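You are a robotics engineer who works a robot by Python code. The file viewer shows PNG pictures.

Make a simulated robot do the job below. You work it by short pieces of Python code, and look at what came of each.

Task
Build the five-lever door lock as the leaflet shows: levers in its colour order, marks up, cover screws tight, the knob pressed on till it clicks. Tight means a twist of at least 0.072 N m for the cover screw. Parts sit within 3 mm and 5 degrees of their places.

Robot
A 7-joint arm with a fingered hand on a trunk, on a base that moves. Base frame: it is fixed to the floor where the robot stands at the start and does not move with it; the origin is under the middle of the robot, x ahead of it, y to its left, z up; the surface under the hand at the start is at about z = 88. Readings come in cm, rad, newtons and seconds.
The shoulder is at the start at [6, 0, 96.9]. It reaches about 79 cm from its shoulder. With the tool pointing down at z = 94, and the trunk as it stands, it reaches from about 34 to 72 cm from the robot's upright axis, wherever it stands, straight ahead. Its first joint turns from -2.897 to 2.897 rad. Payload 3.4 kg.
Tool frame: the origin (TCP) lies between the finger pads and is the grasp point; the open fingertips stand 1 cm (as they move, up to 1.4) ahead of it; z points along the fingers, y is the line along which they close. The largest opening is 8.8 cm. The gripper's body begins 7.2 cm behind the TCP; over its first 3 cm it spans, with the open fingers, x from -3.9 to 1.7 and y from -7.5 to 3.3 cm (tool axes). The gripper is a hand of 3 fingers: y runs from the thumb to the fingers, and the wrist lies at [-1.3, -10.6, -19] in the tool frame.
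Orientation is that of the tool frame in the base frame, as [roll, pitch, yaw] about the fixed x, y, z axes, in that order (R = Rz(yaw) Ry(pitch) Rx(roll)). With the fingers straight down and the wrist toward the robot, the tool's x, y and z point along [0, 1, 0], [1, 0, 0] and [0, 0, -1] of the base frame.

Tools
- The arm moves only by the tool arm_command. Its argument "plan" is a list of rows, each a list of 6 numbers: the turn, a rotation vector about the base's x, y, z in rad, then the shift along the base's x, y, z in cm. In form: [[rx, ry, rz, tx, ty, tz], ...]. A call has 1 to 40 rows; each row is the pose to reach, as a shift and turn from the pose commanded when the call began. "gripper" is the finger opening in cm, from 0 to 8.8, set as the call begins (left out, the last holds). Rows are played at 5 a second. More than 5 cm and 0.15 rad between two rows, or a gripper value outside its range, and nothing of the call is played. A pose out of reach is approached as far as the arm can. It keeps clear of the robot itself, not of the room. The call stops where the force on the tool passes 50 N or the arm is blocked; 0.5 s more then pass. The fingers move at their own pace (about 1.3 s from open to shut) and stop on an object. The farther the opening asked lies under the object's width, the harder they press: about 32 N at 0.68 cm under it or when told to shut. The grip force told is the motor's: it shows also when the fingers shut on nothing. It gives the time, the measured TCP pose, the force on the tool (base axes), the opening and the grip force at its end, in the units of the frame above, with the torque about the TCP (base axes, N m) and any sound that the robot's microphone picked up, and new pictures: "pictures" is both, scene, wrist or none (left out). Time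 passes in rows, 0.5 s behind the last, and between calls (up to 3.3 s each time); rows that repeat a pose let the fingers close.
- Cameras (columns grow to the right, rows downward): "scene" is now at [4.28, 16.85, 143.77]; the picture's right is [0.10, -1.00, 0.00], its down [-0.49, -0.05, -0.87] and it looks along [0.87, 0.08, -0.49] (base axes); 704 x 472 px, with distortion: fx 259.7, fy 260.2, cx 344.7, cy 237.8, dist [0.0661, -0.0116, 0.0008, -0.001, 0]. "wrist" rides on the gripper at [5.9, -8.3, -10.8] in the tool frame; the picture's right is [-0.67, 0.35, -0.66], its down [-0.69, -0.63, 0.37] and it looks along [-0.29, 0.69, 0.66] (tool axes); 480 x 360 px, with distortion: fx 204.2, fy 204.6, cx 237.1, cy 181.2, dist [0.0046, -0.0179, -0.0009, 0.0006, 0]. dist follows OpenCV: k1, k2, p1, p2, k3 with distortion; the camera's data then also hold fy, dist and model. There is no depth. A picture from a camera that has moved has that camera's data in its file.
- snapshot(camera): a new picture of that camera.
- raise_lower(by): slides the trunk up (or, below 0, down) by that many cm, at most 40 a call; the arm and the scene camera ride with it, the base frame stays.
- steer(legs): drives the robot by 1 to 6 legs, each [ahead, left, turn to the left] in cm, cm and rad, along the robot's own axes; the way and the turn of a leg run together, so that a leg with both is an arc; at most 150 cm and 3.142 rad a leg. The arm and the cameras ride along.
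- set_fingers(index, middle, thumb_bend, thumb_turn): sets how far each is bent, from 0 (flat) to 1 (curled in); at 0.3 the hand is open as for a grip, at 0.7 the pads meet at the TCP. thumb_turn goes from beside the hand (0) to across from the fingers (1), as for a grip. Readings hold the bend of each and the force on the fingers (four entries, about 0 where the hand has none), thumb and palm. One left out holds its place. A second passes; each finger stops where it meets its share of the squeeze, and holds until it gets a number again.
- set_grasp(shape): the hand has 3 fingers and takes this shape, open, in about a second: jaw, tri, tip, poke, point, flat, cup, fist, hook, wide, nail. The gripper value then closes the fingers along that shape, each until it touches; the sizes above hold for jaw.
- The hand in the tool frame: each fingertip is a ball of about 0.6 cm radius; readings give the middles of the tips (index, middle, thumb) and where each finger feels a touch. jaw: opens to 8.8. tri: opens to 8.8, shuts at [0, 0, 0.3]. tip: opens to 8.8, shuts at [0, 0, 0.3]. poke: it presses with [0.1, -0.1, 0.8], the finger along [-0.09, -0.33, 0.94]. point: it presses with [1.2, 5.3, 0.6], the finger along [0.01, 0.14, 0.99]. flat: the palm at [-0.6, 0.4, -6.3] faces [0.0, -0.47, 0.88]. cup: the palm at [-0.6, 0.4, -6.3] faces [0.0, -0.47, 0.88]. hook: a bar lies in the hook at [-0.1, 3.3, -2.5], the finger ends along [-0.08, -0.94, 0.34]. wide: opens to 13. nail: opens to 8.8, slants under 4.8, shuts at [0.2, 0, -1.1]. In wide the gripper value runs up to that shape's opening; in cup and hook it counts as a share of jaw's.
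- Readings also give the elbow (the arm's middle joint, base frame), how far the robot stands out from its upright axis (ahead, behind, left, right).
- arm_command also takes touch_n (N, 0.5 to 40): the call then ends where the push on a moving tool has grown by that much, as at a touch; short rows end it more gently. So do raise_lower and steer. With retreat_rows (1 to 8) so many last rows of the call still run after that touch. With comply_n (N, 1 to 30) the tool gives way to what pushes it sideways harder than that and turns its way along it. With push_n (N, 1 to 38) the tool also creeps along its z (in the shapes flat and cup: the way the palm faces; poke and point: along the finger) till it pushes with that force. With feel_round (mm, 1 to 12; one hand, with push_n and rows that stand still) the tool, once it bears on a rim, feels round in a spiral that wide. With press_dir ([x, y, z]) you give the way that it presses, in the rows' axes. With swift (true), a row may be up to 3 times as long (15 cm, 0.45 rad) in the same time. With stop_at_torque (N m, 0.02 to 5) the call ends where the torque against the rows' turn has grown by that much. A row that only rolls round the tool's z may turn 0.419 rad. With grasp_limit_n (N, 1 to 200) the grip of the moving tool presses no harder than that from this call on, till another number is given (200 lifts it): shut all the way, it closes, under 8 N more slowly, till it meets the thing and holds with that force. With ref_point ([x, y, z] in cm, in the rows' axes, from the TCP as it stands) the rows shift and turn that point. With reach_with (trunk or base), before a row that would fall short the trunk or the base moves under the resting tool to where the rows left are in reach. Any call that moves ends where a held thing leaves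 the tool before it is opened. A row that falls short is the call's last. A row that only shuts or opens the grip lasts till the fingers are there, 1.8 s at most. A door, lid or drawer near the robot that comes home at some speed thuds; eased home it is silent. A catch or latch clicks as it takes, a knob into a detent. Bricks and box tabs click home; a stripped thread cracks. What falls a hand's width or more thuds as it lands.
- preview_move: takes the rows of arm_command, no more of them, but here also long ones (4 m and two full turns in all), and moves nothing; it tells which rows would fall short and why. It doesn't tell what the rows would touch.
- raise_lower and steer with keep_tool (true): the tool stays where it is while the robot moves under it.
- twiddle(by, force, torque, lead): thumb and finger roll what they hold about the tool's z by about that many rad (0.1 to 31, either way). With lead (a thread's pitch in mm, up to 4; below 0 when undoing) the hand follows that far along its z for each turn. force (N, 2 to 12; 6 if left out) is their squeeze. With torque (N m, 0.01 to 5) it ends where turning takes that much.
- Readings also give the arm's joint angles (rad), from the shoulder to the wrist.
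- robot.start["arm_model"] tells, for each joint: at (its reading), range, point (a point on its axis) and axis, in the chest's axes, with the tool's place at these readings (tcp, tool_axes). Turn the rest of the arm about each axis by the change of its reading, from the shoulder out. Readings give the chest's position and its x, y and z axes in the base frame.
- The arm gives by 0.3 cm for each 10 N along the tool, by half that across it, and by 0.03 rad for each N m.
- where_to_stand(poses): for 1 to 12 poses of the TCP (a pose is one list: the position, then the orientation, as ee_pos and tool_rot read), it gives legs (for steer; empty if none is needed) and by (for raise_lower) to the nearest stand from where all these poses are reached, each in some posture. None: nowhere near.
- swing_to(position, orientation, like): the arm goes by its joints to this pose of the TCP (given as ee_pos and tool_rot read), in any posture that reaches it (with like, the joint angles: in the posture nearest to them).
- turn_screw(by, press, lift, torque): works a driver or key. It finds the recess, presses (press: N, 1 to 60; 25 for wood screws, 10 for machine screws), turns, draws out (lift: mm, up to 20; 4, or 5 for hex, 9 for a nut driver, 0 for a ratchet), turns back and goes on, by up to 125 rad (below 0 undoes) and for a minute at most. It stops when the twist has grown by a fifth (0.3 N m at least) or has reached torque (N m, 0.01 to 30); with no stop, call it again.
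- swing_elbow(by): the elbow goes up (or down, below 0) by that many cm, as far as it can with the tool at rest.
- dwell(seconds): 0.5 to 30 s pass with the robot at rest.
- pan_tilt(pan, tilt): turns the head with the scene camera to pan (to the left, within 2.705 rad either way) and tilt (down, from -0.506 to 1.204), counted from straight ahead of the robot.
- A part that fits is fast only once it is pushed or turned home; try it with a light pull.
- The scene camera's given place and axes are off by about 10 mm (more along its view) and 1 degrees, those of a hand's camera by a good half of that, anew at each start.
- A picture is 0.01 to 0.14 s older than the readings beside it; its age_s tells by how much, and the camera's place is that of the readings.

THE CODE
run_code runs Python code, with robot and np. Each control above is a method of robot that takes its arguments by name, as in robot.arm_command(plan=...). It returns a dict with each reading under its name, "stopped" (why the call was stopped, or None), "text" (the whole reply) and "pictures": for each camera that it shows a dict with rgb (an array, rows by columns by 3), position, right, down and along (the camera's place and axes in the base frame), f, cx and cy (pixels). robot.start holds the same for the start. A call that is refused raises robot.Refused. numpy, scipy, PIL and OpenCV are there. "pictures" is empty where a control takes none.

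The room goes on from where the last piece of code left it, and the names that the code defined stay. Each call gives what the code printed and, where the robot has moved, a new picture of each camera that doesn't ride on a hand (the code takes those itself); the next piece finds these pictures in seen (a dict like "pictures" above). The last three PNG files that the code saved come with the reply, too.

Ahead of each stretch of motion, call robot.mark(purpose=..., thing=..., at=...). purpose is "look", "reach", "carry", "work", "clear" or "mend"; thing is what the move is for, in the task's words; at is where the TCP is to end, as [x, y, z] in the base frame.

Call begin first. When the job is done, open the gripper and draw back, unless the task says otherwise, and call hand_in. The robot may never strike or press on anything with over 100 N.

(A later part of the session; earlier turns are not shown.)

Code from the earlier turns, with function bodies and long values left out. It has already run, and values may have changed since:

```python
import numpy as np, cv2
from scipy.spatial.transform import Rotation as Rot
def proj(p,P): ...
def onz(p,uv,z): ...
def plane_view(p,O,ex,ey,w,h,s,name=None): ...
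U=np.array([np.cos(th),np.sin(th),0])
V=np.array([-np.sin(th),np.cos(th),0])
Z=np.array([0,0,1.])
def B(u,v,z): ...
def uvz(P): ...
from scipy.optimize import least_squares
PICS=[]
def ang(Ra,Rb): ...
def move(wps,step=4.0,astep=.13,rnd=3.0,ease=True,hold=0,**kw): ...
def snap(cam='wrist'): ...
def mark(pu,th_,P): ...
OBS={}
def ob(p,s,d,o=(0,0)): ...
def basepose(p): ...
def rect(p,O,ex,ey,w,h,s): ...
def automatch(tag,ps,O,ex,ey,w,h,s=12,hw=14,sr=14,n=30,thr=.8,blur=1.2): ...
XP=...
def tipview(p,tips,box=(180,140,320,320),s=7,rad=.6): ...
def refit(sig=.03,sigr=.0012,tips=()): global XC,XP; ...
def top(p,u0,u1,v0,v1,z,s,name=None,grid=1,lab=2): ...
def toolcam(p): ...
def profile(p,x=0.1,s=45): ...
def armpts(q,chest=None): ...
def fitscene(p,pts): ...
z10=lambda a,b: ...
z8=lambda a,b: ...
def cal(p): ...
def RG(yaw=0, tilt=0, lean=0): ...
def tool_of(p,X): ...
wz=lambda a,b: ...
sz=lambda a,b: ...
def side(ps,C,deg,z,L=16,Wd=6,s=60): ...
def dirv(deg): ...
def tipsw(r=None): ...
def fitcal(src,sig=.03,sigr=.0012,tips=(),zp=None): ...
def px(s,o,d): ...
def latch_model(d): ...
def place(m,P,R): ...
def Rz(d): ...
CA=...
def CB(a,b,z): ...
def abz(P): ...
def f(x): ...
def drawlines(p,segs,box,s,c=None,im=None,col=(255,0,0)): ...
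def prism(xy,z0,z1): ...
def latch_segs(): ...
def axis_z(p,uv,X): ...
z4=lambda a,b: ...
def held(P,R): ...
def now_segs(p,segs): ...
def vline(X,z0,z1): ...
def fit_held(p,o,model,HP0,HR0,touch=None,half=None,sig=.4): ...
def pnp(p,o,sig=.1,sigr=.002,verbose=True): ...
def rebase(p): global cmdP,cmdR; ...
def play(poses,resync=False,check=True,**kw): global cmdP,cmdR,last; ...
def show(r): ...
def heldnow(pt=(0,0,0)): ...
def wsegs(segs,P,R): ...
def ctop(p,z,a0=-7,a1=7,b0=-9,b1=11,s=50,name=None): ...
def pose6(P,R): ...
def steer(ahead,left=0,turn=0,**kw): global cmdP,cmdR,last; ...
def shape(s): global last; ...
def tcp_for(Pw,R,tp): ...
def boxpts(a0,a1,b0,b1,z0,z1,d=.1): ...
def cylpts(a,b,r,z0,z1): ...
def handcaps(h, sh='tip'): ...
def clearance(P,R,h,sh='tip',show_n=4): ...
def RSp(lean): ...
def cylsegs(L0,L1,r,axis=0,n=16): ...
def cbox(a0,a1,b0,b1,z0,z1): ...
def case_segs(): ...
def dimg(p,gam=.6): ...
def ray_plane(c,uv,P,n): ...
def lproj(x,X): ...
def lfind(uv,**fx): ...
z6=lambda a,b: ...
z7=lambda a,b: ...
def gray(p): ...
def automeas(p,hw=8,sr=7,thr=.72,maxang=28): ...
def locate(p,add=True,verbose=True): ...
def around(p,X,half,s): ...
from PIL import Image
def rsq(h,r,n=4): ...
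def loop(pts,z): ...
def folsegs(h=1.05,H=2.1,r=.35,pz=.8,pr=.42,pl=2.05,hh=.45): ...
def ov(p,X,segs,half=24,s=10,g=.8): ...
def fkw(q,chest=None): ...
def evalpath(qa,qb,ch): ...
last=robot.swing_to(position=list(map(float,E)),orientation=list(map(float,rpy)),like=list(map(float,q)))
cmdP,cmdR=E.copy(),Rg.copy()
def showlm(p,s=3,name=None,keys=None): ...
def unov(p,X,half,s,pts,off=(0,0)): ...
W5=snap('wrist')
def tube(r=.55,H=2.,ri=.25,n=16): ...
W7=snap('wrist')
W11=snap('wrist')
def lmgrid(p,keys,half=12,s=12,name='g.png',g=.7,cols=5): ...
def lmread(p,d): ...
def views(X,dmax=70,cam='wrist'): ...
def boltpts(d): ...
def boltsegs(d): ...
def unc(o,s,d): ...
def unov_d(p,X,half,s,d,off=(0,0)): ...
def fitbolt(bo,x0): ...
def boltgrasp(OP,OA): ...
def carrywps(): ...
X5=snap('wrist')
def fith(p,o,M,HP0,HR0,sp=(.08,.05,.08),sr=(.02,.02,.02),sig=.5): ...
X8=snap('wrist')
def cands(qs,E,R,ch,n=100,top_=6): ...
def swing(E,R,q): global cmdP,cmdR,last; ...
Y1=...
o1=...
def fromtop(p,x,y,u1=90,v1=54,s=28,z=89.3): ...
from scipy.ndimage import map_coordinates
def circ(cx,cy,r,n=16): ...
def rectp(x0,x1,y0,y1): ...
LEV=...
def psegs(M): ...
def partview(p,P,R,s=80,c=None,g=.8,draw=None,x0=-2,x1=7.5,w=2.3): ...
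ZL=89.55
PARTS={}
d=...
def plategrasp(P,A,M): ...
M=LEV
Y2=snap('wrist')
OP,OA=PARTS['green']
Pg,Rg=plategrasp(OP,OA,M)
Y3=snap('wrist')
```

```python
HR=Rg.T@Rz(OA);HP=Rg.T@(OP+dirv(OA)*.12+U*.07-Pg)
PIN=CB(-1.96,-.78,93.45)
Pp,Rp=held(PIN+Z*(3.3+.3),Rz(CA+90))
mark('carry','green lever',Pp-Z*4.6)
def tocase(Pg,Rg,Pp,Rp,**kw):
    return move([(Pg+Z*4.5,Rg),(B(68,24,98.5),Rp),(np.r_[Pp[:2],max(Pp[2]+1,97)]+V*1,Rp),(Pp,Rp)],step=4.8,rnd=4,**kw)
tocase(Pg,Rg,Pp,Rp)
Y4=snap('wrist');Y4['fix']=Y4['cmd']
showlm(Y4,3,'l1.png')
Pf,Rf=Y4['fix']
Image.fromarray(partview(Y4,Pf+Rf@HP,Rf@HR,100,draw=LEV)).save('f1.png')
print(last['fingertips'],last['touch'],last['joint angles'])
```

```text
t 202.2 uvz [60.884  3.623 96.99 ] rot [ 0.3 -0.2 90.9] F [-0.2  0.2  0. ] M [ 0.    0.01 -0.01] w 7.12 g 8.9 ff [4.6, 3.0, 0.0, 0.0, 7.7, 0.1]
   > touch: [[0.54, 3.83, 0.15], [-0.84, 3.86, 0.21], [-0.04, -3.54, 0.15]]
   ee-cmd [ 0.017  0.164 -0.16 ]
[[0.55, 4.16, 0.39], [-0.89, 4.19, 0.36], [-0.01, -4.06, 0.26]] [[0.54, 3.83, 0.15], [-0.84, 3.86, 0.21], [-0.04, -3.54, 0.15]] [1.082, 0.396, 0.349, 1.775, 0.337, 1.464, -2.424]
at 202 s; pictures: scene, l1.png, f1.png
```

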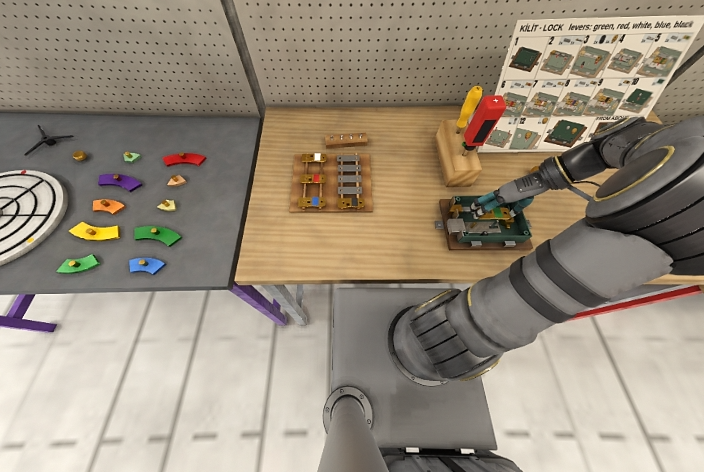

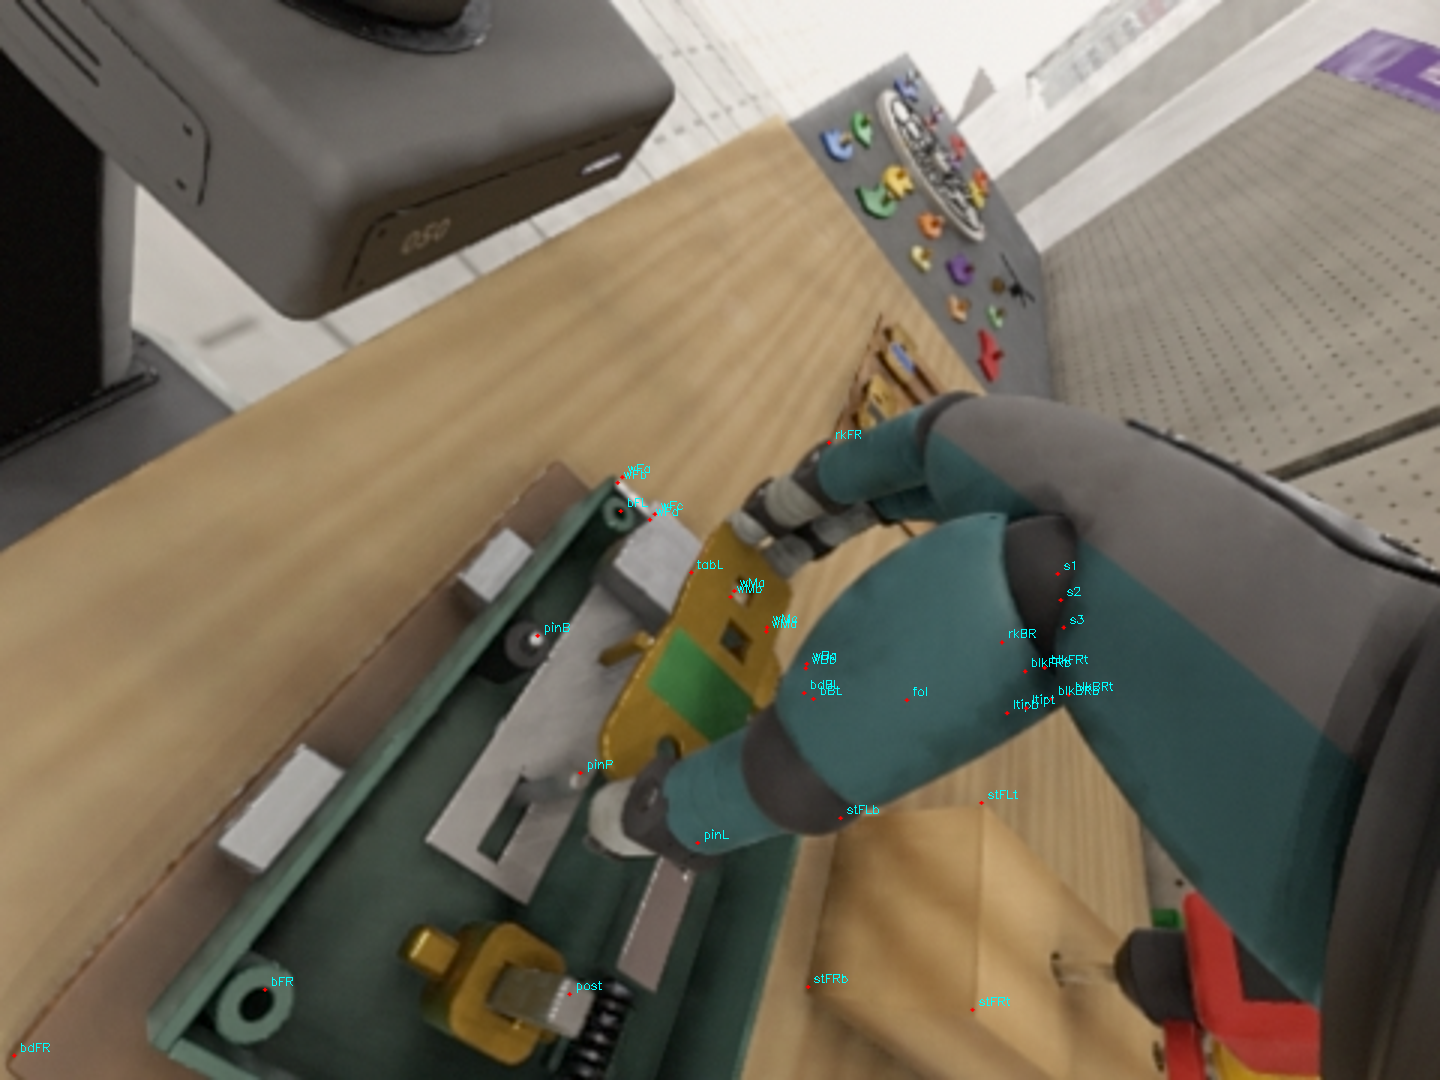

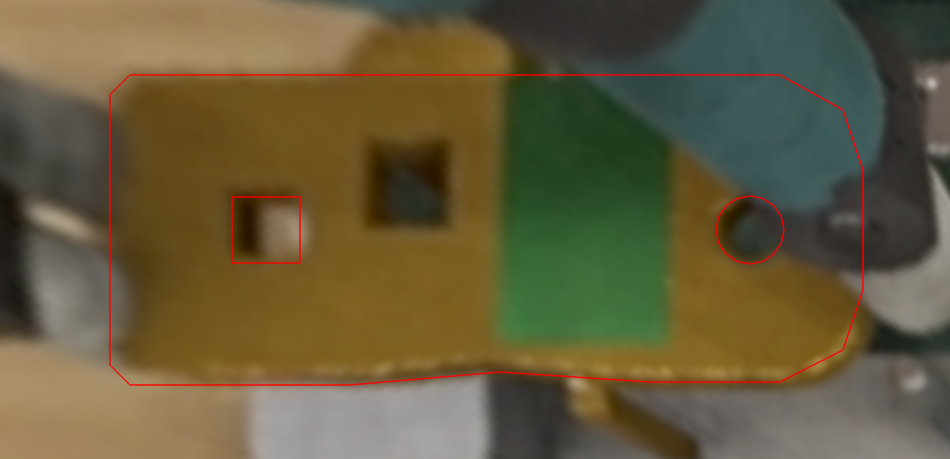

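```python
XP['stump']=CB(-1.95,4.03,92.65)
lmgrid(Y4,['bFL','bFR','pinB','pinP','post','stump','stFLt','stFRt','stFRb','wFb'],cols=5,s=12,g=.65)
```

```text
at 202 s; pictures: g.png
```

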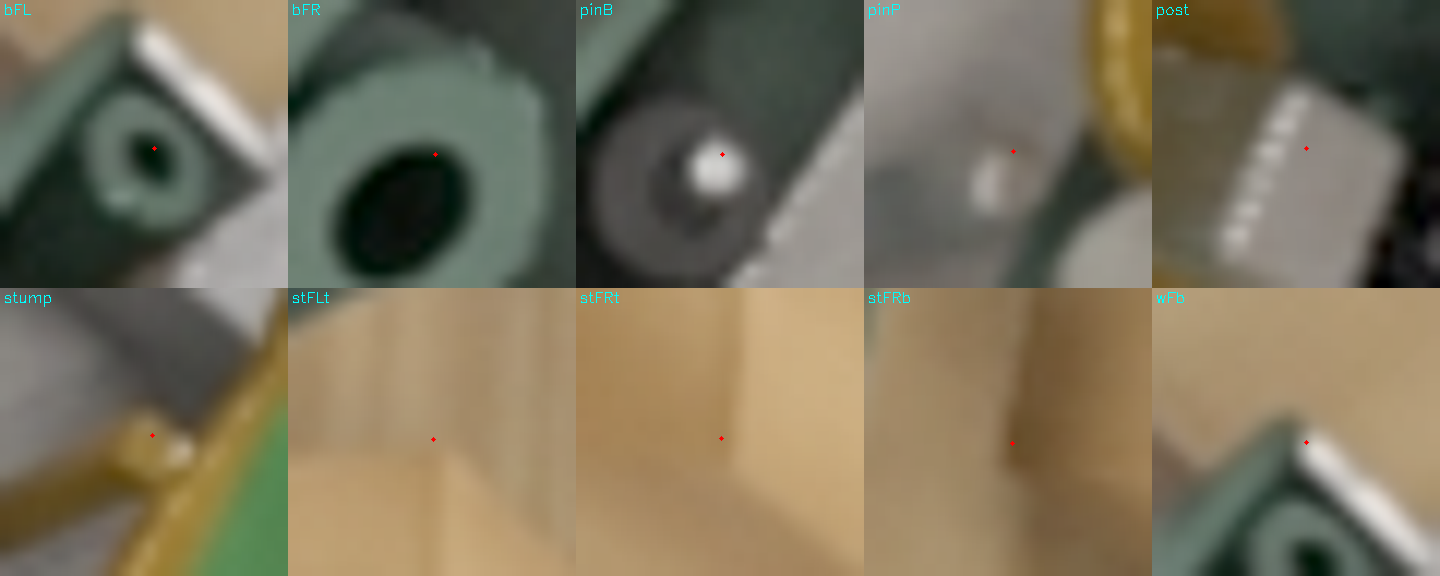

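```python
lmgrid(X8,['bFL','bFR','bBL','bBR','pinP','post','stump','pinL','wMc','wBa'],cols=5,s=12,g=.9,name='g2.png')
```

```text
at 202 s; pictures: g2.png
```

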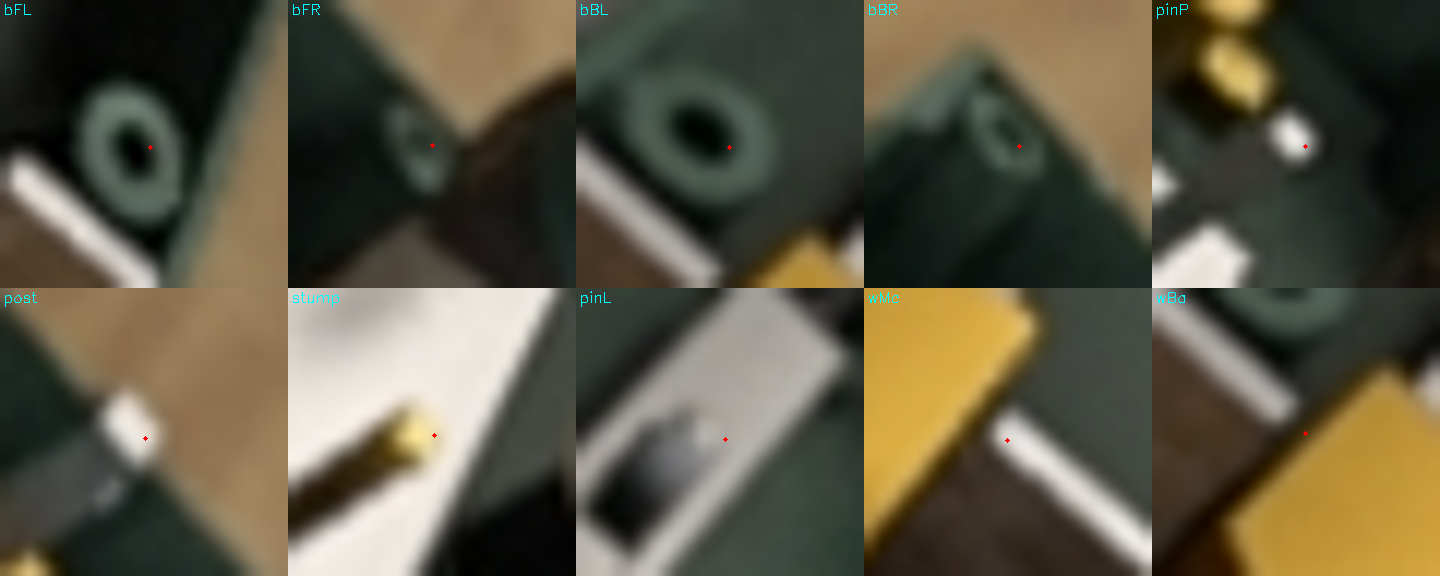

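```python
oY4=lmread(Y4,dict(bFL=(150,158),bFR=(403,211),pinB=(716,168),pinP=(1007,181),post=(1313,198),stump=(153,448),stFLt=(444,455),stFRt=(733,474),stFRb=(1005,468)))
oX8=lmread(X8,dict(bFL=(131,152),bFR=(421,150),bBL=(701,135),bBR=(1007,134),pinP=(1293,137),post=(132,429),stump=(417,432),pinL=(703,431),wMc=(990,434),wBa=(1283,426)))
oW11=lmread(W11,dict(bFL=(146,163),pinP=(438,187),pinL=(731,177),stFLb=(1002,142),stFRb=(1300,170),stFLt=(158,447),stFRt=(446,468)))
oX5=lmread(X5,dict(bBL=(88,117),bBR=(346,114),pinL=(574,122),post=(829,114),tabL=(1063,128),wMa=(1296,132),wMc=(97,356),wBa=(331,370),stFLb=(593,382),stFLt=(806,370),stFRt=(1055,368)))
OBS.setdefault('stump',{})
for p,o in ((Y4,oY4),(X8,oX8),(W11,oW11),(X5,oX5)):
    for k,v in o.items(): OBS[k][p['id']]=(p,v)
locate(W5,add=True);locate(W7,add=True)
from scipy.sparse import lil_matrix
def ba(keys,sig=.15,sigr=.003,sx=.3):
    pics={}
    for k in keys:
        for i,(p,v) in OBS[k].items():
            if p.get('cam')=='wrist': pics.setdefault(i,(p,{}))[1][k]=v
    ids=[i for i in pics if len(pics[i][1])>=3];n=len(keys);X0=np.array([XP[k] for k in keys]);ki={k:j for j,k in enumerate(keys)}
    def mk(p,x):
        q=dict(p);q['fix']=(p['ee']+x[:3],Rot.from_rotvec(x[3:]).as_matrix()@p['R']);return q
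    def f(x):
        X=X0+x[:3*n].reshape(n,3);e=[x[:3*n]/sx]
        for j,i in enumerate(ids):
            p,o=pics[i];y=x[3*n+6*j:3*n+6*j+6]
            e+=[((proj(cal(mk(p,y)),X[[ki[k] for k in o]])-np.array(list(o.values())))/.35).ravel(),y[:3]/sig,y[3:]/sigr]
        return np.concatenate(e)
    s=least_squares(f,np.zeros(3*n+6*len(ids)),loss='soft_l1',f_scale=1.5,x_scale=np.r_[np.ones(3*n)*.1,np.tile([.1,.1,.1,.003,.003,.003],len(ids))],max_nfev=25)
    X=X0+s.x[:3*n].reshape(n,3)
    return dict(zip(keys,X)),{i:mk(pics[i][0],s.x[3*n+6*j:3*n+6*j+6])['fix'] for j,i in enumerate(ids)},s
keys=[k for k in XP if not k.startswith('lf') and k not in('ltipb','ltipt','fol','blkFRb','blkFRt','blkBRt','blkBRb','s1','s2','s3','rkFR','rkBR') and len(OBS[k])>=2]
Xn,fx,s=ba(keys)
print(np.sqrt(np.mean(s.fun**2)))
for k in keys: print(k,abz(Xn[k]),np.round(abz(Xn[k])-abz(XP[k]),2),len(OBS[k]))
for p in (Y4,X8,W11,X5,W5,W7): print(uvz(fx[p['id']][0]-p['cmd'][0]),np.round(np.degrees(uvz(Rot.from_matrix(fx[p['id']][1]@p['cmd'][1].T).as_rotvec())),2))
```

```text
located 14 / 15 rms 0.76 vs cmd [ 0.068 -0.006 -0.097] vs ee [0.209 0.052 0.003] rot [ 0.07  0.   -0.36] ['bBL', 'pinP', 'stFLt', 'stFLb', 'stFRb', 'leafBL', 'pinB', 'tabL', 'bdBL', 'wMa', 'wMb', 'wFd', 'wBa', 'wBb']
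located 12 / 15 rms 0.78 vs cmd [-0.013  0.021 -0.094] vs ee [0.068 0.025 0.046] rot [-0.01 -0.01  0.16] ['bBL', 'pinP', 'stFLt', 'leafBL', 'pinB', 'tabL', 'wMa', 'wMb', 'wMc', 'wMd', 'wBa', 'wBb']
0.7526047333176512
bBL [ 5.076  6.883 92.814] [ 0.03 -0.01 -0.02] 10
bBR [ 5.07  -6.888 92.817] [ 0.04 -0.05 -0.01] 7
bFR [-4.915 -6.887 92.88 ] [-0.   -0.04 -0.05] 5
pinL [ 3.168  0.351 91.806] [ 0.04 -0.02 -0.03] 9
pinP [-1.95  -0.813 93.413] [ 0.01 -0.03 -0.04] 13
post [-0.359 -4.813 94.587] [ 0.01 -0.03 -0.  ] 12
tabR [  0.089 -11.165  88.485] [ 0.02 -0.04 -0.06] 3
stFLt [12.572  7.053 95.031] [-0.04 -0.01  0.02] 10
stFRt [12.662  0.102 95.034] [-0.02 -0.05  0.02] 6
stFLb [12.565  7.05  88.168] [-0.08  0.01  0.05] 8
stFRb [12.799  0.181 88.086] [-0.1  -0.08  0.02] 5
leafBL [25.523 -4.394 88.43 ] [-0.01 -0.01  0.04] 6
bdFR [-7.282 -9.944 88.849] [-0.03 -0.05  0.03] 2
bFL [-4.922  6.865 92.837] [ 0.   -0.01 -0.08] 8
pinB [-4.561  1.98  92.198] [-0.   -0.01 -0.02] 9
tabL [ 0.089 11.166 88.51 ] [ 0.    0.   -0.05] 9
bdBL [ 7.384  9.923 89.445] [-0.06  0.02  0.06] 6
wMa [ 0.112  7.932 92.807] [ 0.02 -0.01 -0.08] 6
wMb [ 0.107  7.633 92.812] [ 0.03  0.   -0.04] 6
wMc [ 2.063  7.941 92.772] [0.   0.   0.04] 7
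wMd [ 2.05   7.688 92.806] [ 0.    0.   -0.02] 5
wFa [-5.579  7.936 92.946] [-0.    0.   -0.06] 2
wFb [-5.58   7.665 92.883] [-0.    0.   -0.06] 2
wFc [-3.914  7.905 92.817] [ 0.    0.   -0.05] 5
wFd [-3.929  7.614 92.75 ] [ 0.01 -0.   -0.06] 6
wBa [ 4.243  7.971 92.832] [-0.02  0.02 -0.  ] 7
wBb [ 4.242  7.723 92.868] [-0.01  0.02 -0.  ] 5
stump [-1.94   4.038 92.61 ] [ 0.01  0.01 -0.04] 2
[-0.026  0.164 -0.136] [-0.02 -0.16  0.  ]
[-0.327 -0.154  0.069] [-0.03 -0.34 -0.06]
[ 0.021  0.198 -0.139] [ 0.09 -0.31 -0.25]
[-0.165 -0.051  0.111] [ 0.11 -0.35 -0.14]
[ 0.07  -0.023 -0.095] [ 0.07  0.02 -0.3 ]
[-0.021  0.004 -0.078] [-0.02 -0.01  0.19]
at 202 s; pictures: none, as the robot has not moved
```

```python
XP.update(Xn)
for i,f_ in fx.items(): PICS[i]['fix']=f_
PIN=XP['pinP'].copy();STP=XP['stump'].copy();d=uvz(STP-PIN);LA=np.degrees(np.arctan2(d[1],d[0]));print('LA',LA)
for k,(uv,z) in dict(c1a=((503,529),90.6),c1b=((490,602),90.6),c1c=((459,575),90.6),c2a=((303,746),90.6),c2b=((259,872),90.6),c2c=((220,846),90.6),bdFL=((556,462),89.5),caseFR=((152,1030),92.83),btl=((427,840),90.35)).items():
    v=(np.array(uv)+.5)/3-.5;XP[k]=onz(cal(Y4),v,z);OBS[k]={Y4['id']:(Y4,v)};print(k,abz(XP[k]))
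def seg_samples(a,b,step=.2):
    a,b=np.array(a,float),np.array(b,float);L=np.linalg.norm(b-a);t=(b-a)/L;n=max(int(L/step),1)
    return [(a+(b-a)*(i+.5)/n,np.array([-t[1],t[0]])) for i in range(n)]
def arc_samples(c,r,a0,a1,n): return [(np.array(c)+r*np.array([np.cos(t),np.sin(t)]),np.array([np.cos(t),np.sin(t)])) for t in np.radians(np.linspace(a0,a1,n))]
LEV['edges']=seg_samples((.82,-.4),(.82,1.0),.12)+seg_samples((2.52,-1.2),(2.52,1.0),.15)+seg_samples((1,1.17),(2.35,1.17),.12)+seg_samples((4.51,-.22),(4.51,.22),.08)+seg_samples((4.62,.32),(5.06,.32),.07)+seg_samples((4.3,-1.55),(6.1,-1.55),.15)
def edgefit(c,rgb,P,R,edges,sr=2.5,sp=(.15,.15,.03),srot=(.01,.01,.03),iters=3,verbose=True,cen=(2.6,0,0)):
    img=cv2.GaussianBlur(np.sqrt(rgb.astype(np.float32)),(0,0),.5);cen=np.array(cen,float)
    pts=np.array([np.r_[e[0],0][:3] for e in edges]);nr=np.array([np.r_[e[1],0][:3] for e in edges]);x=np.zeros(6)
    def pose(x):
        R2=R@Rot.from_rotvec(x[3:]).as_matrix();return P+R@(x[:3]+cen)-R2@cen,R2
    for it in range(iters):
        P2,R2=pose(x);uv=proj(c,pts@R2.T+P2);tg=np.cross(nr,[0,0,1.]);t=proj(c,(pts+.05*tg)@R2.T+P2)-uv;t/=np.linalg.norm(t,axis=1)[:,None];n=np.c_[-t[:,1],t[:,0]]
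        ss=np.arange(-sr,sr+.01,.1);S=uv[:,None]+ss[None,:,None]*n[:,None]
        g=np.stack([map_coordinates(img[...,k],[(S+.5*n[:,None])[...,1],(S+.5*n[:,None])[...,0]],order=3,mode='nearest')-map_coordinates(img[...,k],[(S-.5*n[:,None])[...,1],(S-.5*n[:,None])[...,0]],order=3,mode='nearest') for k in range(3)],-1)
        m=np.linalg.norm(g,axis=-1);j=(m*np.exp(-ss**2/(2*(sr*1.3)**2))).argmax(1);ok=(j>0)&(j<len(ss)-1)&(m[np.arange(len(j)),j]>.25);tgt=uv+ss[j][:,None]*n
        def f(y):
            P3,R3=pose(y);return np.r_[(((proj(c,pts@R3.T+P3)-tgt)*n).sum(1)/.35)[ok],y[:3]/sp,y[3:]/srot]
        s=least_squares(f,x,loss='cauchy',f_scale=1.5);x=s.x;sr=max(sr*.7,1.5)
    if verbose: print('edgefit n',ok.sum(),'/',len(ok),'med',round(float(np.median(np.abs(s.fun[:-6]))*.35),2),'d',np.round(x[:3],3),np.round(np.degrees(x[3:]),2))
    return pose(x)
for p in (Y1,Y2,Y3):
    P_,R_=edgefit(cal(p),p['rgb'],PARTS['red'][0],Rz(PARTS['red'][1]),LEV['edges'])
H3=edgefit(toolcam(Y3),Y3['rgb'],HP,HR,LEV['edges'])
H4=edgefit(toolcam(Y4),Y4['rgb'],HP,HR,LEV['edges'])
LEV['loops']=LEV['loops'][:3]+[rectp(.82,2.52,-1.55,1.17)]
Image.fromarray(np.vstack([partview(Y4,*H4,100,c=toolcam(Y4),draw=LEV),partview(Y3,P_,R_,100,draw=LEV)])).save('f1.png');print(HP,H4[0])
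```

```text
Traceback (most recent call last):
  File "code130", line 2, in <module>
    for i,f_ in fx.items(): PICS[i]['fix']=f_
                            ~~~~^^^
TypeError: list indices must be integers or slices, not str
at 202 s; pictures: none, as the robot has not moved
```

```python
for k in keys:
    for i,(p,v) in OBS[k].items():
        if i in fx: p['fix']=fx[i]
PIN=XP['pinP'].copy();STP=XP['stump'].copy();d=uvz(STP-PIN);LA=np.degrees(np.arctan2(d[1],d[0]));print('LA',LA)
for k,(uv,z) in dict(c1a=((503,529),90.6),c1b=((490,602),90.6),c1c=((459,575),90.6),c2a=((303,746),90.6),c2b=((259,872),90.6),c2c=((220,846),90.6),bdFL=((556,462),89.5),caseFR=((152,1030),92.83),btl=((427,840),90.35)).items():
    v=(np.array(uv)+.5)/3-.5;XP[k]=onz(cal(Y4),v,z);OBS[k]={Y4['id']:(Y4,v)};print(k,abz(XP[k]))
def seg_samples(a,b,step=.2):
    a,b=np.array(a,float),np.array(b,float);L=np.linalg.norm(b-a);t=(b-a)/L;n=max(int(L/step),1)
    return [(a+(b-a)*(i+.5)/n,np.array([-t[1],t[0]])) for i in range(n)]
def arc_samples(c,r,a0,a1,n): return [(np.array(c)+r*np.array([np.cos(t),np.sin(t)]),np.array([np.cos(t),np.sin(t)])) for t in np.radians(np.linspace(a0,a1,n))]
LEV['edges']=seg_samples((.82,-.4),(.82,1.0),.12)+seg_samples((2.52,-1.2),(2.52,1.0),.15)+seg_samples((1,1.17),(2.35,1.17),.12)+seg_samples((4.51,-.22),(4.51,.22),.08)+seg_samples((4.62,.32),(5.06,.32),.07)+seg_samples((4.3,-1.55),(6.1,-1.55),.15)
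def edgefit(c,rgb,P,R,edges,sr=2.5,sp=(.15,.15,.03),srot=(.01,.01,.03),iters=3,verbose=True,cen=(2.6,0,0)):
    img=cv2.GaussianBlur(np.sqrt(rgb.astype(np.float32)),(0,0),.5);cen=np.array(cen,float)
    pts=np.array([np.r_[e[0],0][:3] for e in edges]);nr=np.array([np.r_[e[1],0][:3] for e in edges]);x=np.zeros(6)
    def pose(x):
        R2=R@Rot.from_rotvec(x[3:]).as_matrix();return P+R@(x[:3]+cen)-R2@cen,R2
    for it in range(iters):
        P2,R2=pose(x);uv=proj(c,pts@R2.T+P2);tg=np.cross(nr,[0,0,1.]);t=proj(c,(pts+.05*tg)@R2.T+P2)-uv;t/=np.linalg.norm(t,axis=1)[:,None];n=np.c_[-t[:,1],t[:,0]]
        ss=np.arange(-sr,sr+.01,.1);S=uv[:,None]+ss[None,:,None]*n[:,None]
        g=np.stack([map_coordinates(img[...,k],[(S+.5*n[:,None])[...,1],(S+.5*n[:,None])[...,0]],order=3,mode='nearest')-map_coordinates(img[...,k],[(S-.5*n[:,None])[...,1],(S-.5*n[:,None])[...,0]],order=3,mode='nearest') for k in range(3)],-1)
        m=np.linalg.norm(g,axis=-1);j=(m*np.exp(-ss**2/(2*(sr*1.3)**2))).argmax(1);ok=(j>0)&(j<len(ss)-1)&(m[np.arange(len(j)),j]>.25);tgt=uv+ss[j][:,None]*n
        def f(y):
            P3,R3=pose(y);return np.r_[(((proj(c,pts@R3.T+P3)-tgt)*n).sum(1)/.35)[ok],y[:3]/sp,y[3:]/srot]
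        s=least_squares(f,x,loss='cauchy',f_scale=1.5);x=s.x;sr=max(sr*.7,1.5)
    if verbose: print('edgefit n',ok.sum(),'/',len(ok),'med',round(float(np.median(np.abs(s.fun[:-6]))*.35),2),'d',np.round(x[:3],3),np.round(np.degrees(x[3:]),2))
    return pose(x)
for p in (Y1,Y2,Y3):
    P_,R_=edgefit(cal(p),p['rgb'],PARTS['red'][0],Rz(PARTS['red'][1]),LEV['edges'])
H3=edgefit(toolcam(Y3),Y3['rgb'],HP,HR,LEV['edges'])
H4=edgefit(toolcam(Y4),Y4['rgb'],HP,HR,LEV['edges'])
LEV['loops']=LEV['loops'][:3]+[rectp(.82,2.52,-1.55,1.17)]
Image.fromarray(np.vstack([partview(Y4,*H4,100,c=toolcam(Y4),draw=LEV),partview(Y3,P_,R_,100,draw=LEV)])).save('f1.png');print(HP,H4[0])
```

```text
LA 90.7612689778513
c1a [-7.117  5.004 90.6  ]
c1b [-5.967  2.809 90.6  ]
c1c [-7.133  2.832 90.6  ]
c2a [-7.068 -2.873 90.6  ]
c2b [-6.016 -5.188 90.6  ]
c2c [-6.941 -5.163 90.6  ]
bdFL [-7.331  9.533 89.5  ]
caseFR [-5.996 -7.803 92.83 ]
btl [-3.404 -2.984 90.35 ]
edgefit n 59 / 59 med 0.1 d [-0.042 -0.035 -0.008] [ 0.3  -0.02 -0.64]
edgefit n 59 / 59 med 0.11 d [ 0.034  0.027 -0.006] [ 0.34 -0.26 -0.52]
edgefit n 59 / 59 med 0.11 d [ 0.014 -0.079 -0.009] [ 0.34 -0.42 -0.97]
edgefit n 59 / 59 med 0.1 d [0.028 0.006 0.003] [ 0.83 -0.73 -0.82]
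edgefit n 57 / 59 med 0.02 d [-0.027 -0.032 -0.014] [ 0.98  1.11 -0.76]
[-0.17  -2.555  0.078] [-0.168 -2.582  0.041]
at 202 s; pictures: f1.png
```

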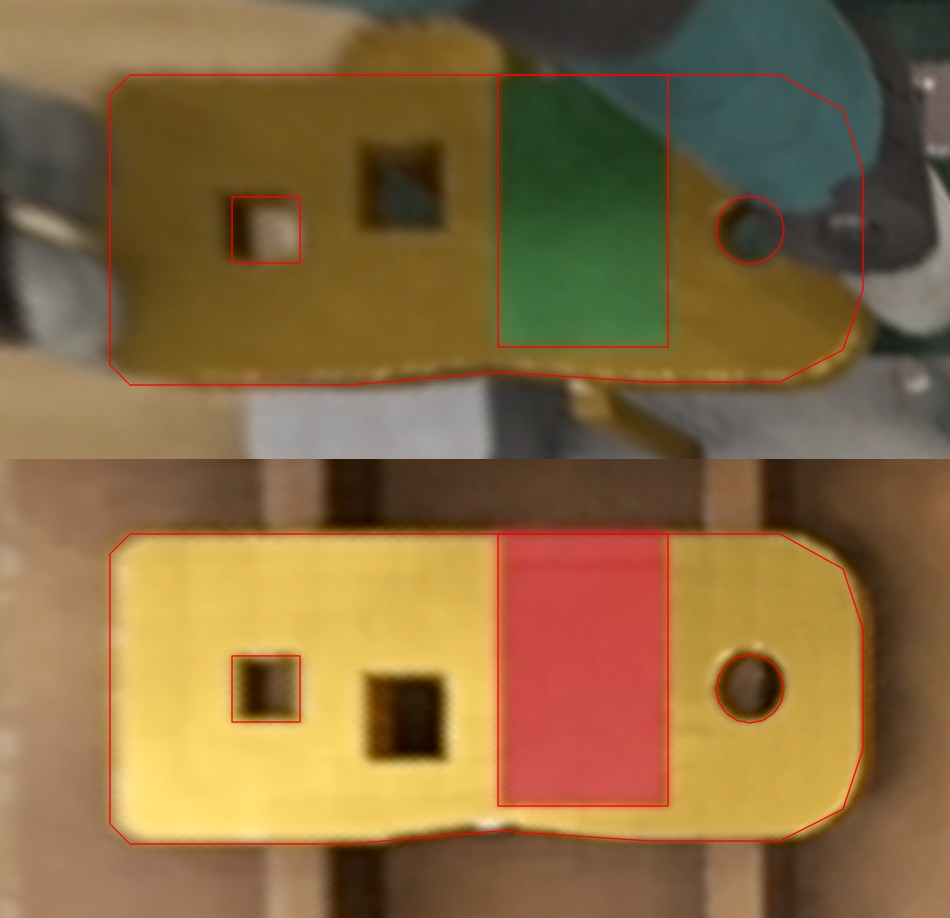

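```python
def infit(p,HP,HR,M): return edgefit(toolcam(p),p['rgb'],HP,HR,M['edges'],sp=(.15,.15,.05),srot=(.003,.004,.03))
HP,HR=infit(Y4,HP,HR,LEV)
def corr(p): return p['fix'][0]-p['cmd'][0],p['fix'][1]@p['cmd'][1].T
def target(h,M,cr,dx=0):
    # command that puts the plate's underside h over the pivot pin's top, level enough, holes on the pins
    Rt=cr[1]@cmdR;Rpart=Rt@HR;x=Rpart[:,0];a=np.degrees(np.arctan2(x@V,x@U))
    Rt=Rot.from_rotvec(Z*np.radians(LA-a)).as_matrix()@Rt
    P=PIN+Z*(h+M['t'])+dirv(LA)*dx-Rt@HP
    return P-cr[0],cr[1].T@Rt
def report(p,M):
    Pf,Rf=p['fix'];a=Pf+Rf@HP;b=Pf+Rf@(HP+HR@np.array([M['D'],0,0]))
    print('pivot hole - pin',abz(a)-abz(PIN),' stump hole - stump',abz(b)-abz(STP))
Pp,Rp=target(.25,LEV,corr(Y4))
move([(Pp,Rp)],step=2)
Y5=snap('wrist');locate(Y5,add=False);HP,HR=infit(Y5,HP,HR,LEV);report(Y5,LEV)
showlm(Y5,3,'l1.png');
```

```text
edgefit n 57 / 59 med 0.08 d [ 0.099 -0.115 -0.177] [ 0.08  0.11 -0.45]
t 203.3 uvz [60.833  3.043 94.27 ] rot [ 0.4 -0.3 90.9] F [ 0.1  0.8 -0.2] M [ 0.02 -0.01  0.02] w 6.95 g 9.6 ff [4.9, 2.9, 0.1, 0.0, 7.6, 0.0]
   > touch: [[0.57, 3.8, 0.2], [-0.8, 3.81, 0.27], [0.08, -3.63, 0.24]]
   ee-cmd [ 0.037 -0.116 -0.1  ]
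located 11 / 11 rms 0.46 vs cmd [-0.018  0.171 -0.04 ] vs ee [-0.056  0.287  0.06 ] rot [ 0.1   0.05 -0.34] ['post', 'bFL', 'pinB', 'c1a', 'c1b', 'c1c', 'c2a', 'c2b', 'c2c', 'bdFL', 'btl']
edgefit n 59 / 59 med 0.1 d [-0.022  0.008  0.059] [ 0.02 -0.1  -0.79]
pivot hole - pin [-0.052 -0.016  0.695]  stump hole - stump [ 0.044 -0.028  1.504]
at 203 s; pictures: scene, l1.png
```

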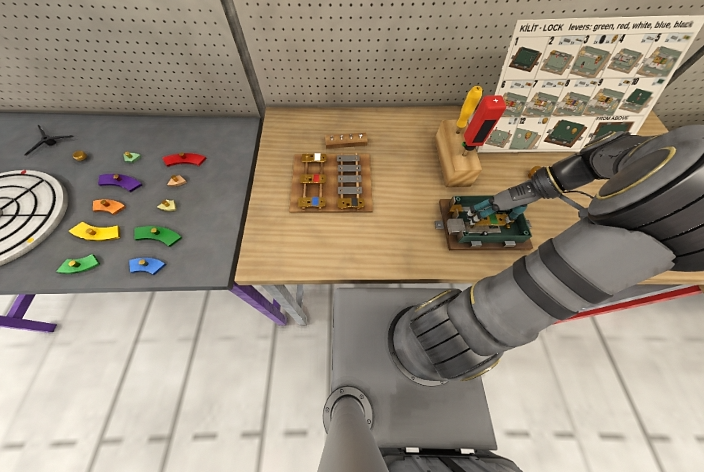

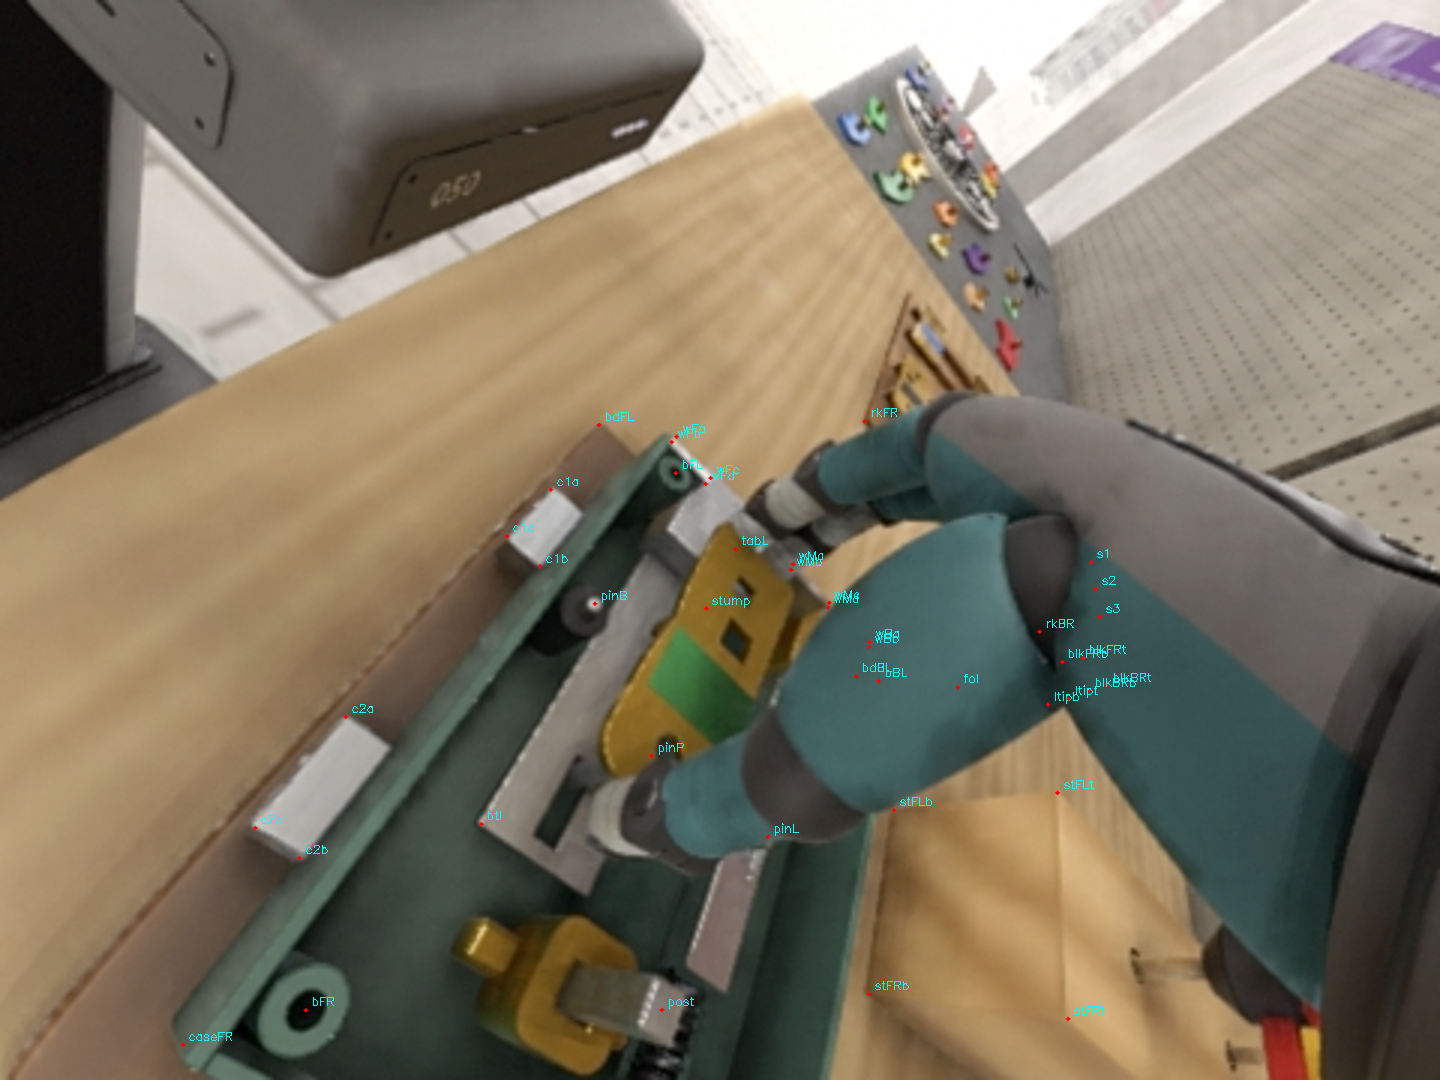

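```python
HPg,HRg=H3
print(np.round(HPg,3))
def infit(p,HP,HR,M,**k): return edgefit(toolcam(p),p['rgb'],HP,HR,M['edges'],sp=(.15,.15,.004),srot=(.0008,.0008,.03),**k)
HP0=np.array([-.17,-2.555,.078]);HR0=Rg.T@Rz(OA)
out=[]
for p in (Y3,Y4,Y5):
    h=infit(p,HP0,HR0,LEV);out.append(partview(p,HP0,HR0,100,c=toolcam(p),draw=LEV,w=1.9))
Image.fromarray(np.vstack(out)).save('f1.png')
```

```text
[-0.127 -2.527  0.108]
edgefit n 59 / 59 med 0.12 d [ 0.026 -0.     0.   ] [ 0.   -0.01 -1.02]
edgefit n 59 / 59 med 0.13 d [-0.024 -0.025 -0.001] [0.01 0.02 0.18]
edgefit n 59 / 59 med 0.1 d [-0.009 -0.045 -0.001] [ 0.01  0.01 -0.88]
at 203 s; pictures: f1.png
```

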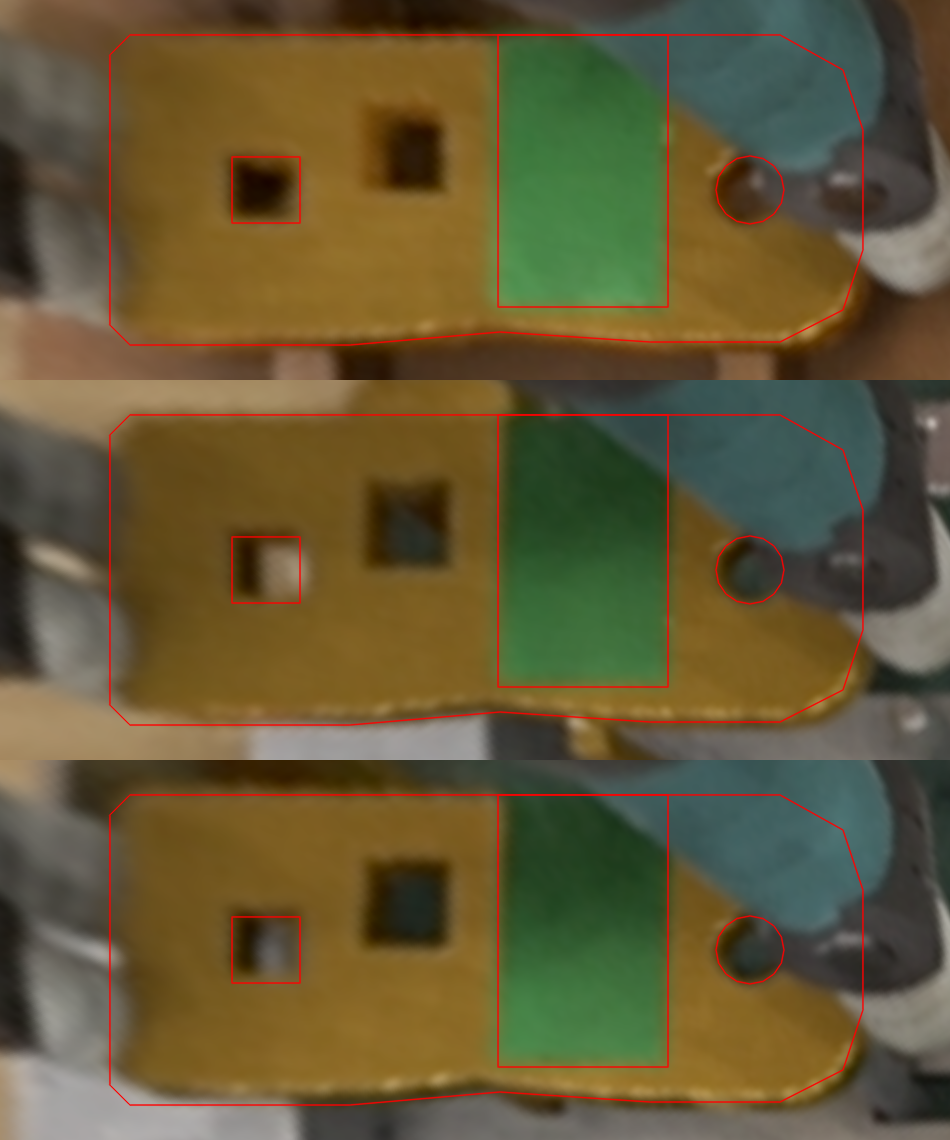

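```python
def nudge(HP0,HR0,dx,dy,dyaw,cen=2.6):
    R2=HR0@Rot.from_rotvec([0,0,np.radians(dyaw)]).as_matrix();c=np.array([cen,0,0]);return HP0+HR0@(c+np.array([dx,dy,0]))-R2@c,R2
HP,HR=nudge(HP0,HR0,-.012,-.035,-.5)
report(Y5,LEV)
cr=corr(Y5)
hs=[.1,-.15,-.4,-.65,-.85,-1.05,-1.25]
ps=[target(h,LEV,cr) for h in hs];print([np.round(abz(p[0]),2) for p in ps[:1]],abz(cmdP))
mark('carry','green lever',ps[-1][0])
r=play(ps,touch_n=2.5)
Y6=snap('wrist');locate(Y6,add=False);report(Y6,LEV);infit(Y6,HP,HR,LEV)
Image.fromarray(partview(Y6,HP,HR,100,c=toolcam(Y6),draw=LEV)).save('f1.png');print(last['touch'])
```

```text
pivot hole - pin [-0.09  -0.105  0.812]  stump hole - stump [-0.057 -0.117  1.623]
[array([-2.13,  1.58, 93.96])] [-2.207  1.476 94.37 ]
t 205.2 uvz [60.775  3.236 92.68 ] rot [ 0.5 -0.3 91.4] F [ 0.5  0.6 -0.4] M [ 0.01 -0.03  0.05] w 7.02 g 9.3 ff [4.8, 3.3, 0.0, 0.0, 7.6, 0.1]
   > touch: [[0.49, 3.85, 0.26], [-0.87, 3.82, 0.34], [-0.05, -3.62, 0.05]]
   ee-cmd [-0.091 -0.028  0.072]
located 13 / 13 rms 0.60 vs cmd [-0.031  0.187  0.067] vs ee [ 0.06   0.215 -0.005] rot [ 0.1   0.05 -0.16] ['bFR', 'post', 'stFRt', 'bFL', 'pinB', 'c1a', 'c1b', 'c1c', 'c2a', 'c2b', 'c2c', 'bdFL', 'btl']
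pivot hole - pin [-0.004  0.017 -0.843]  stump hole - stump [-0.02   0.006 -0.032]
edgefit n 59 / 59 med 0.11 d [ 0.022 -0.051  0.   ] [-0.01 -0.   -0.46]
[[0.49, 3.85, 0.26], [-0.87, 3.82, 0.34], [-0.05, -3.62, 0.05]]
at 205 s; pictures: scene, f1.png
```

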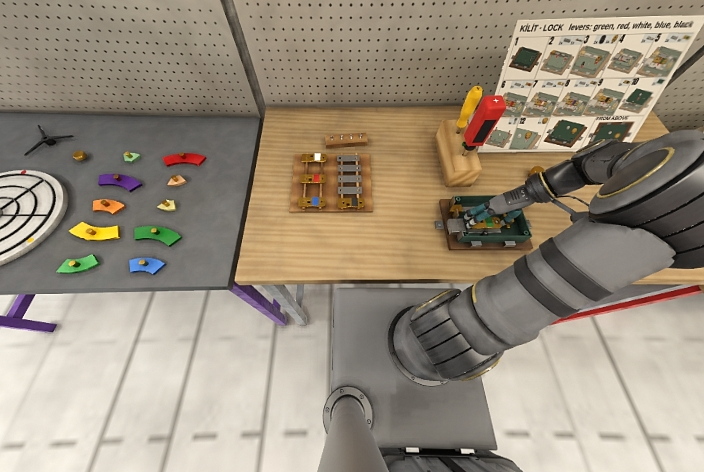

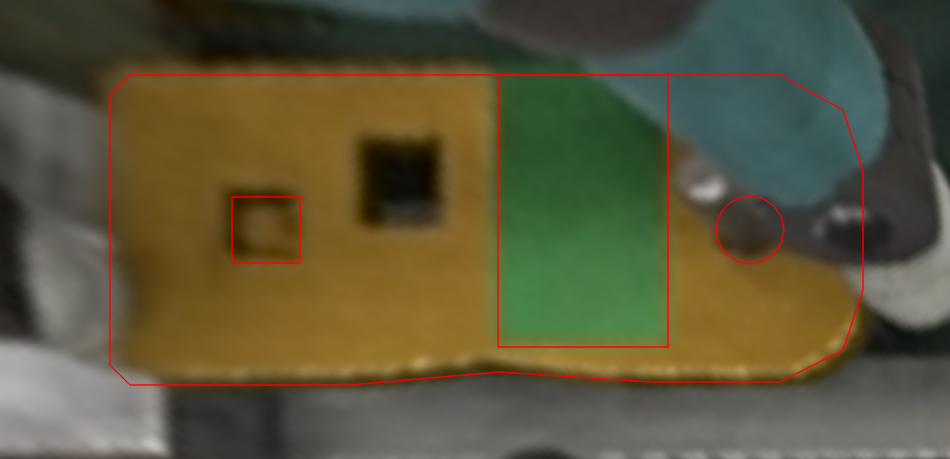

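```python
P0=cmdP-Z*.14;R0=cmdR.copy()
r=play([(P0,R0)],touch_n=2.5)
mark('clear','green lever',P0+Z*4)
play([(cmdP,R0)],gripper=8.2)
play([(P0+Z*.8,R0),(P0+Z*2.4,R0),(P0+Z*4+V*.3,R0)])
Y7=snap('wrist');locate(Y7,add=False)
Pl=np.r_[PIN[:2],90.65]
Image.fromarray(np.hstack([partview(Y7,Pl,Rz(LA),80,draw=LEV,w=3.3),around(Y7,Pl+dirv(LA)*2.5+Z,44,6)])).save('f1.png')
```

```text
t 205.8 uvz [60.93   3.249 92.58 ] rot [ 0.5 -0.3 91.4] F [ 0.6  1.4 -0.3] M [-0.04 -0.    0.02] w 7.03 g 8.9 ff [5.1, 3.8, 0.0, 0.0, 7.4, 0.0]
   > touch: [[0.43, 3.78, 0.27], [-0.89, 3.81, 0.37], [-0.04, -3.57, 0.11]]
   ee-cmd [ 0.064 -0.015  0.112]
t 207.0 uvz [60.859  3.079 92.63 ] rot [ 0.4 -0.4 91.4] F [ 0.2 -1.5  1. ] M [ 0.02 -0.02  0.01] w 7.99 g 0.0 ff [0.0, 1.2, 0.0, 0.1, 0.0, 0.1]
   > mean force: [-0.19, 0.09, 0.31]
   > touch: [-, [-0.57, 4.84, 1.04], -]
   ee-cmd [-0.007 -0.185  0.162]
t 208.2 uvz [60.845  3.457 96.51 ] rot [ 0.3 -0.3 91.4] F [0.1 1.  0. ] M [-0.02  0.    0.02] w 8.08 g 0.0 ff [0.0, 0.1, 0.0, 0.0, 0.0, 0.1]
   ee-cmd [-0.022 -0.107  0.042]
located 15 / 18 rms 0.39 vs cmd [ 0.008  0.087 -0.014] vs ee [ 0.029  0.194 -0.056] rot [-0.02 -0.14 -0.2 ] ['bFR', 'post', 'stFLt', 'stFRt', 'stFRb', 'bFL', 'pinB', 'c1a', 'c1b', 'c1c', 'c2a', 'c2b', 'c2c', 'bdFL', 'caseFR']
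at 208 s; pictures: scene, f1.png
```

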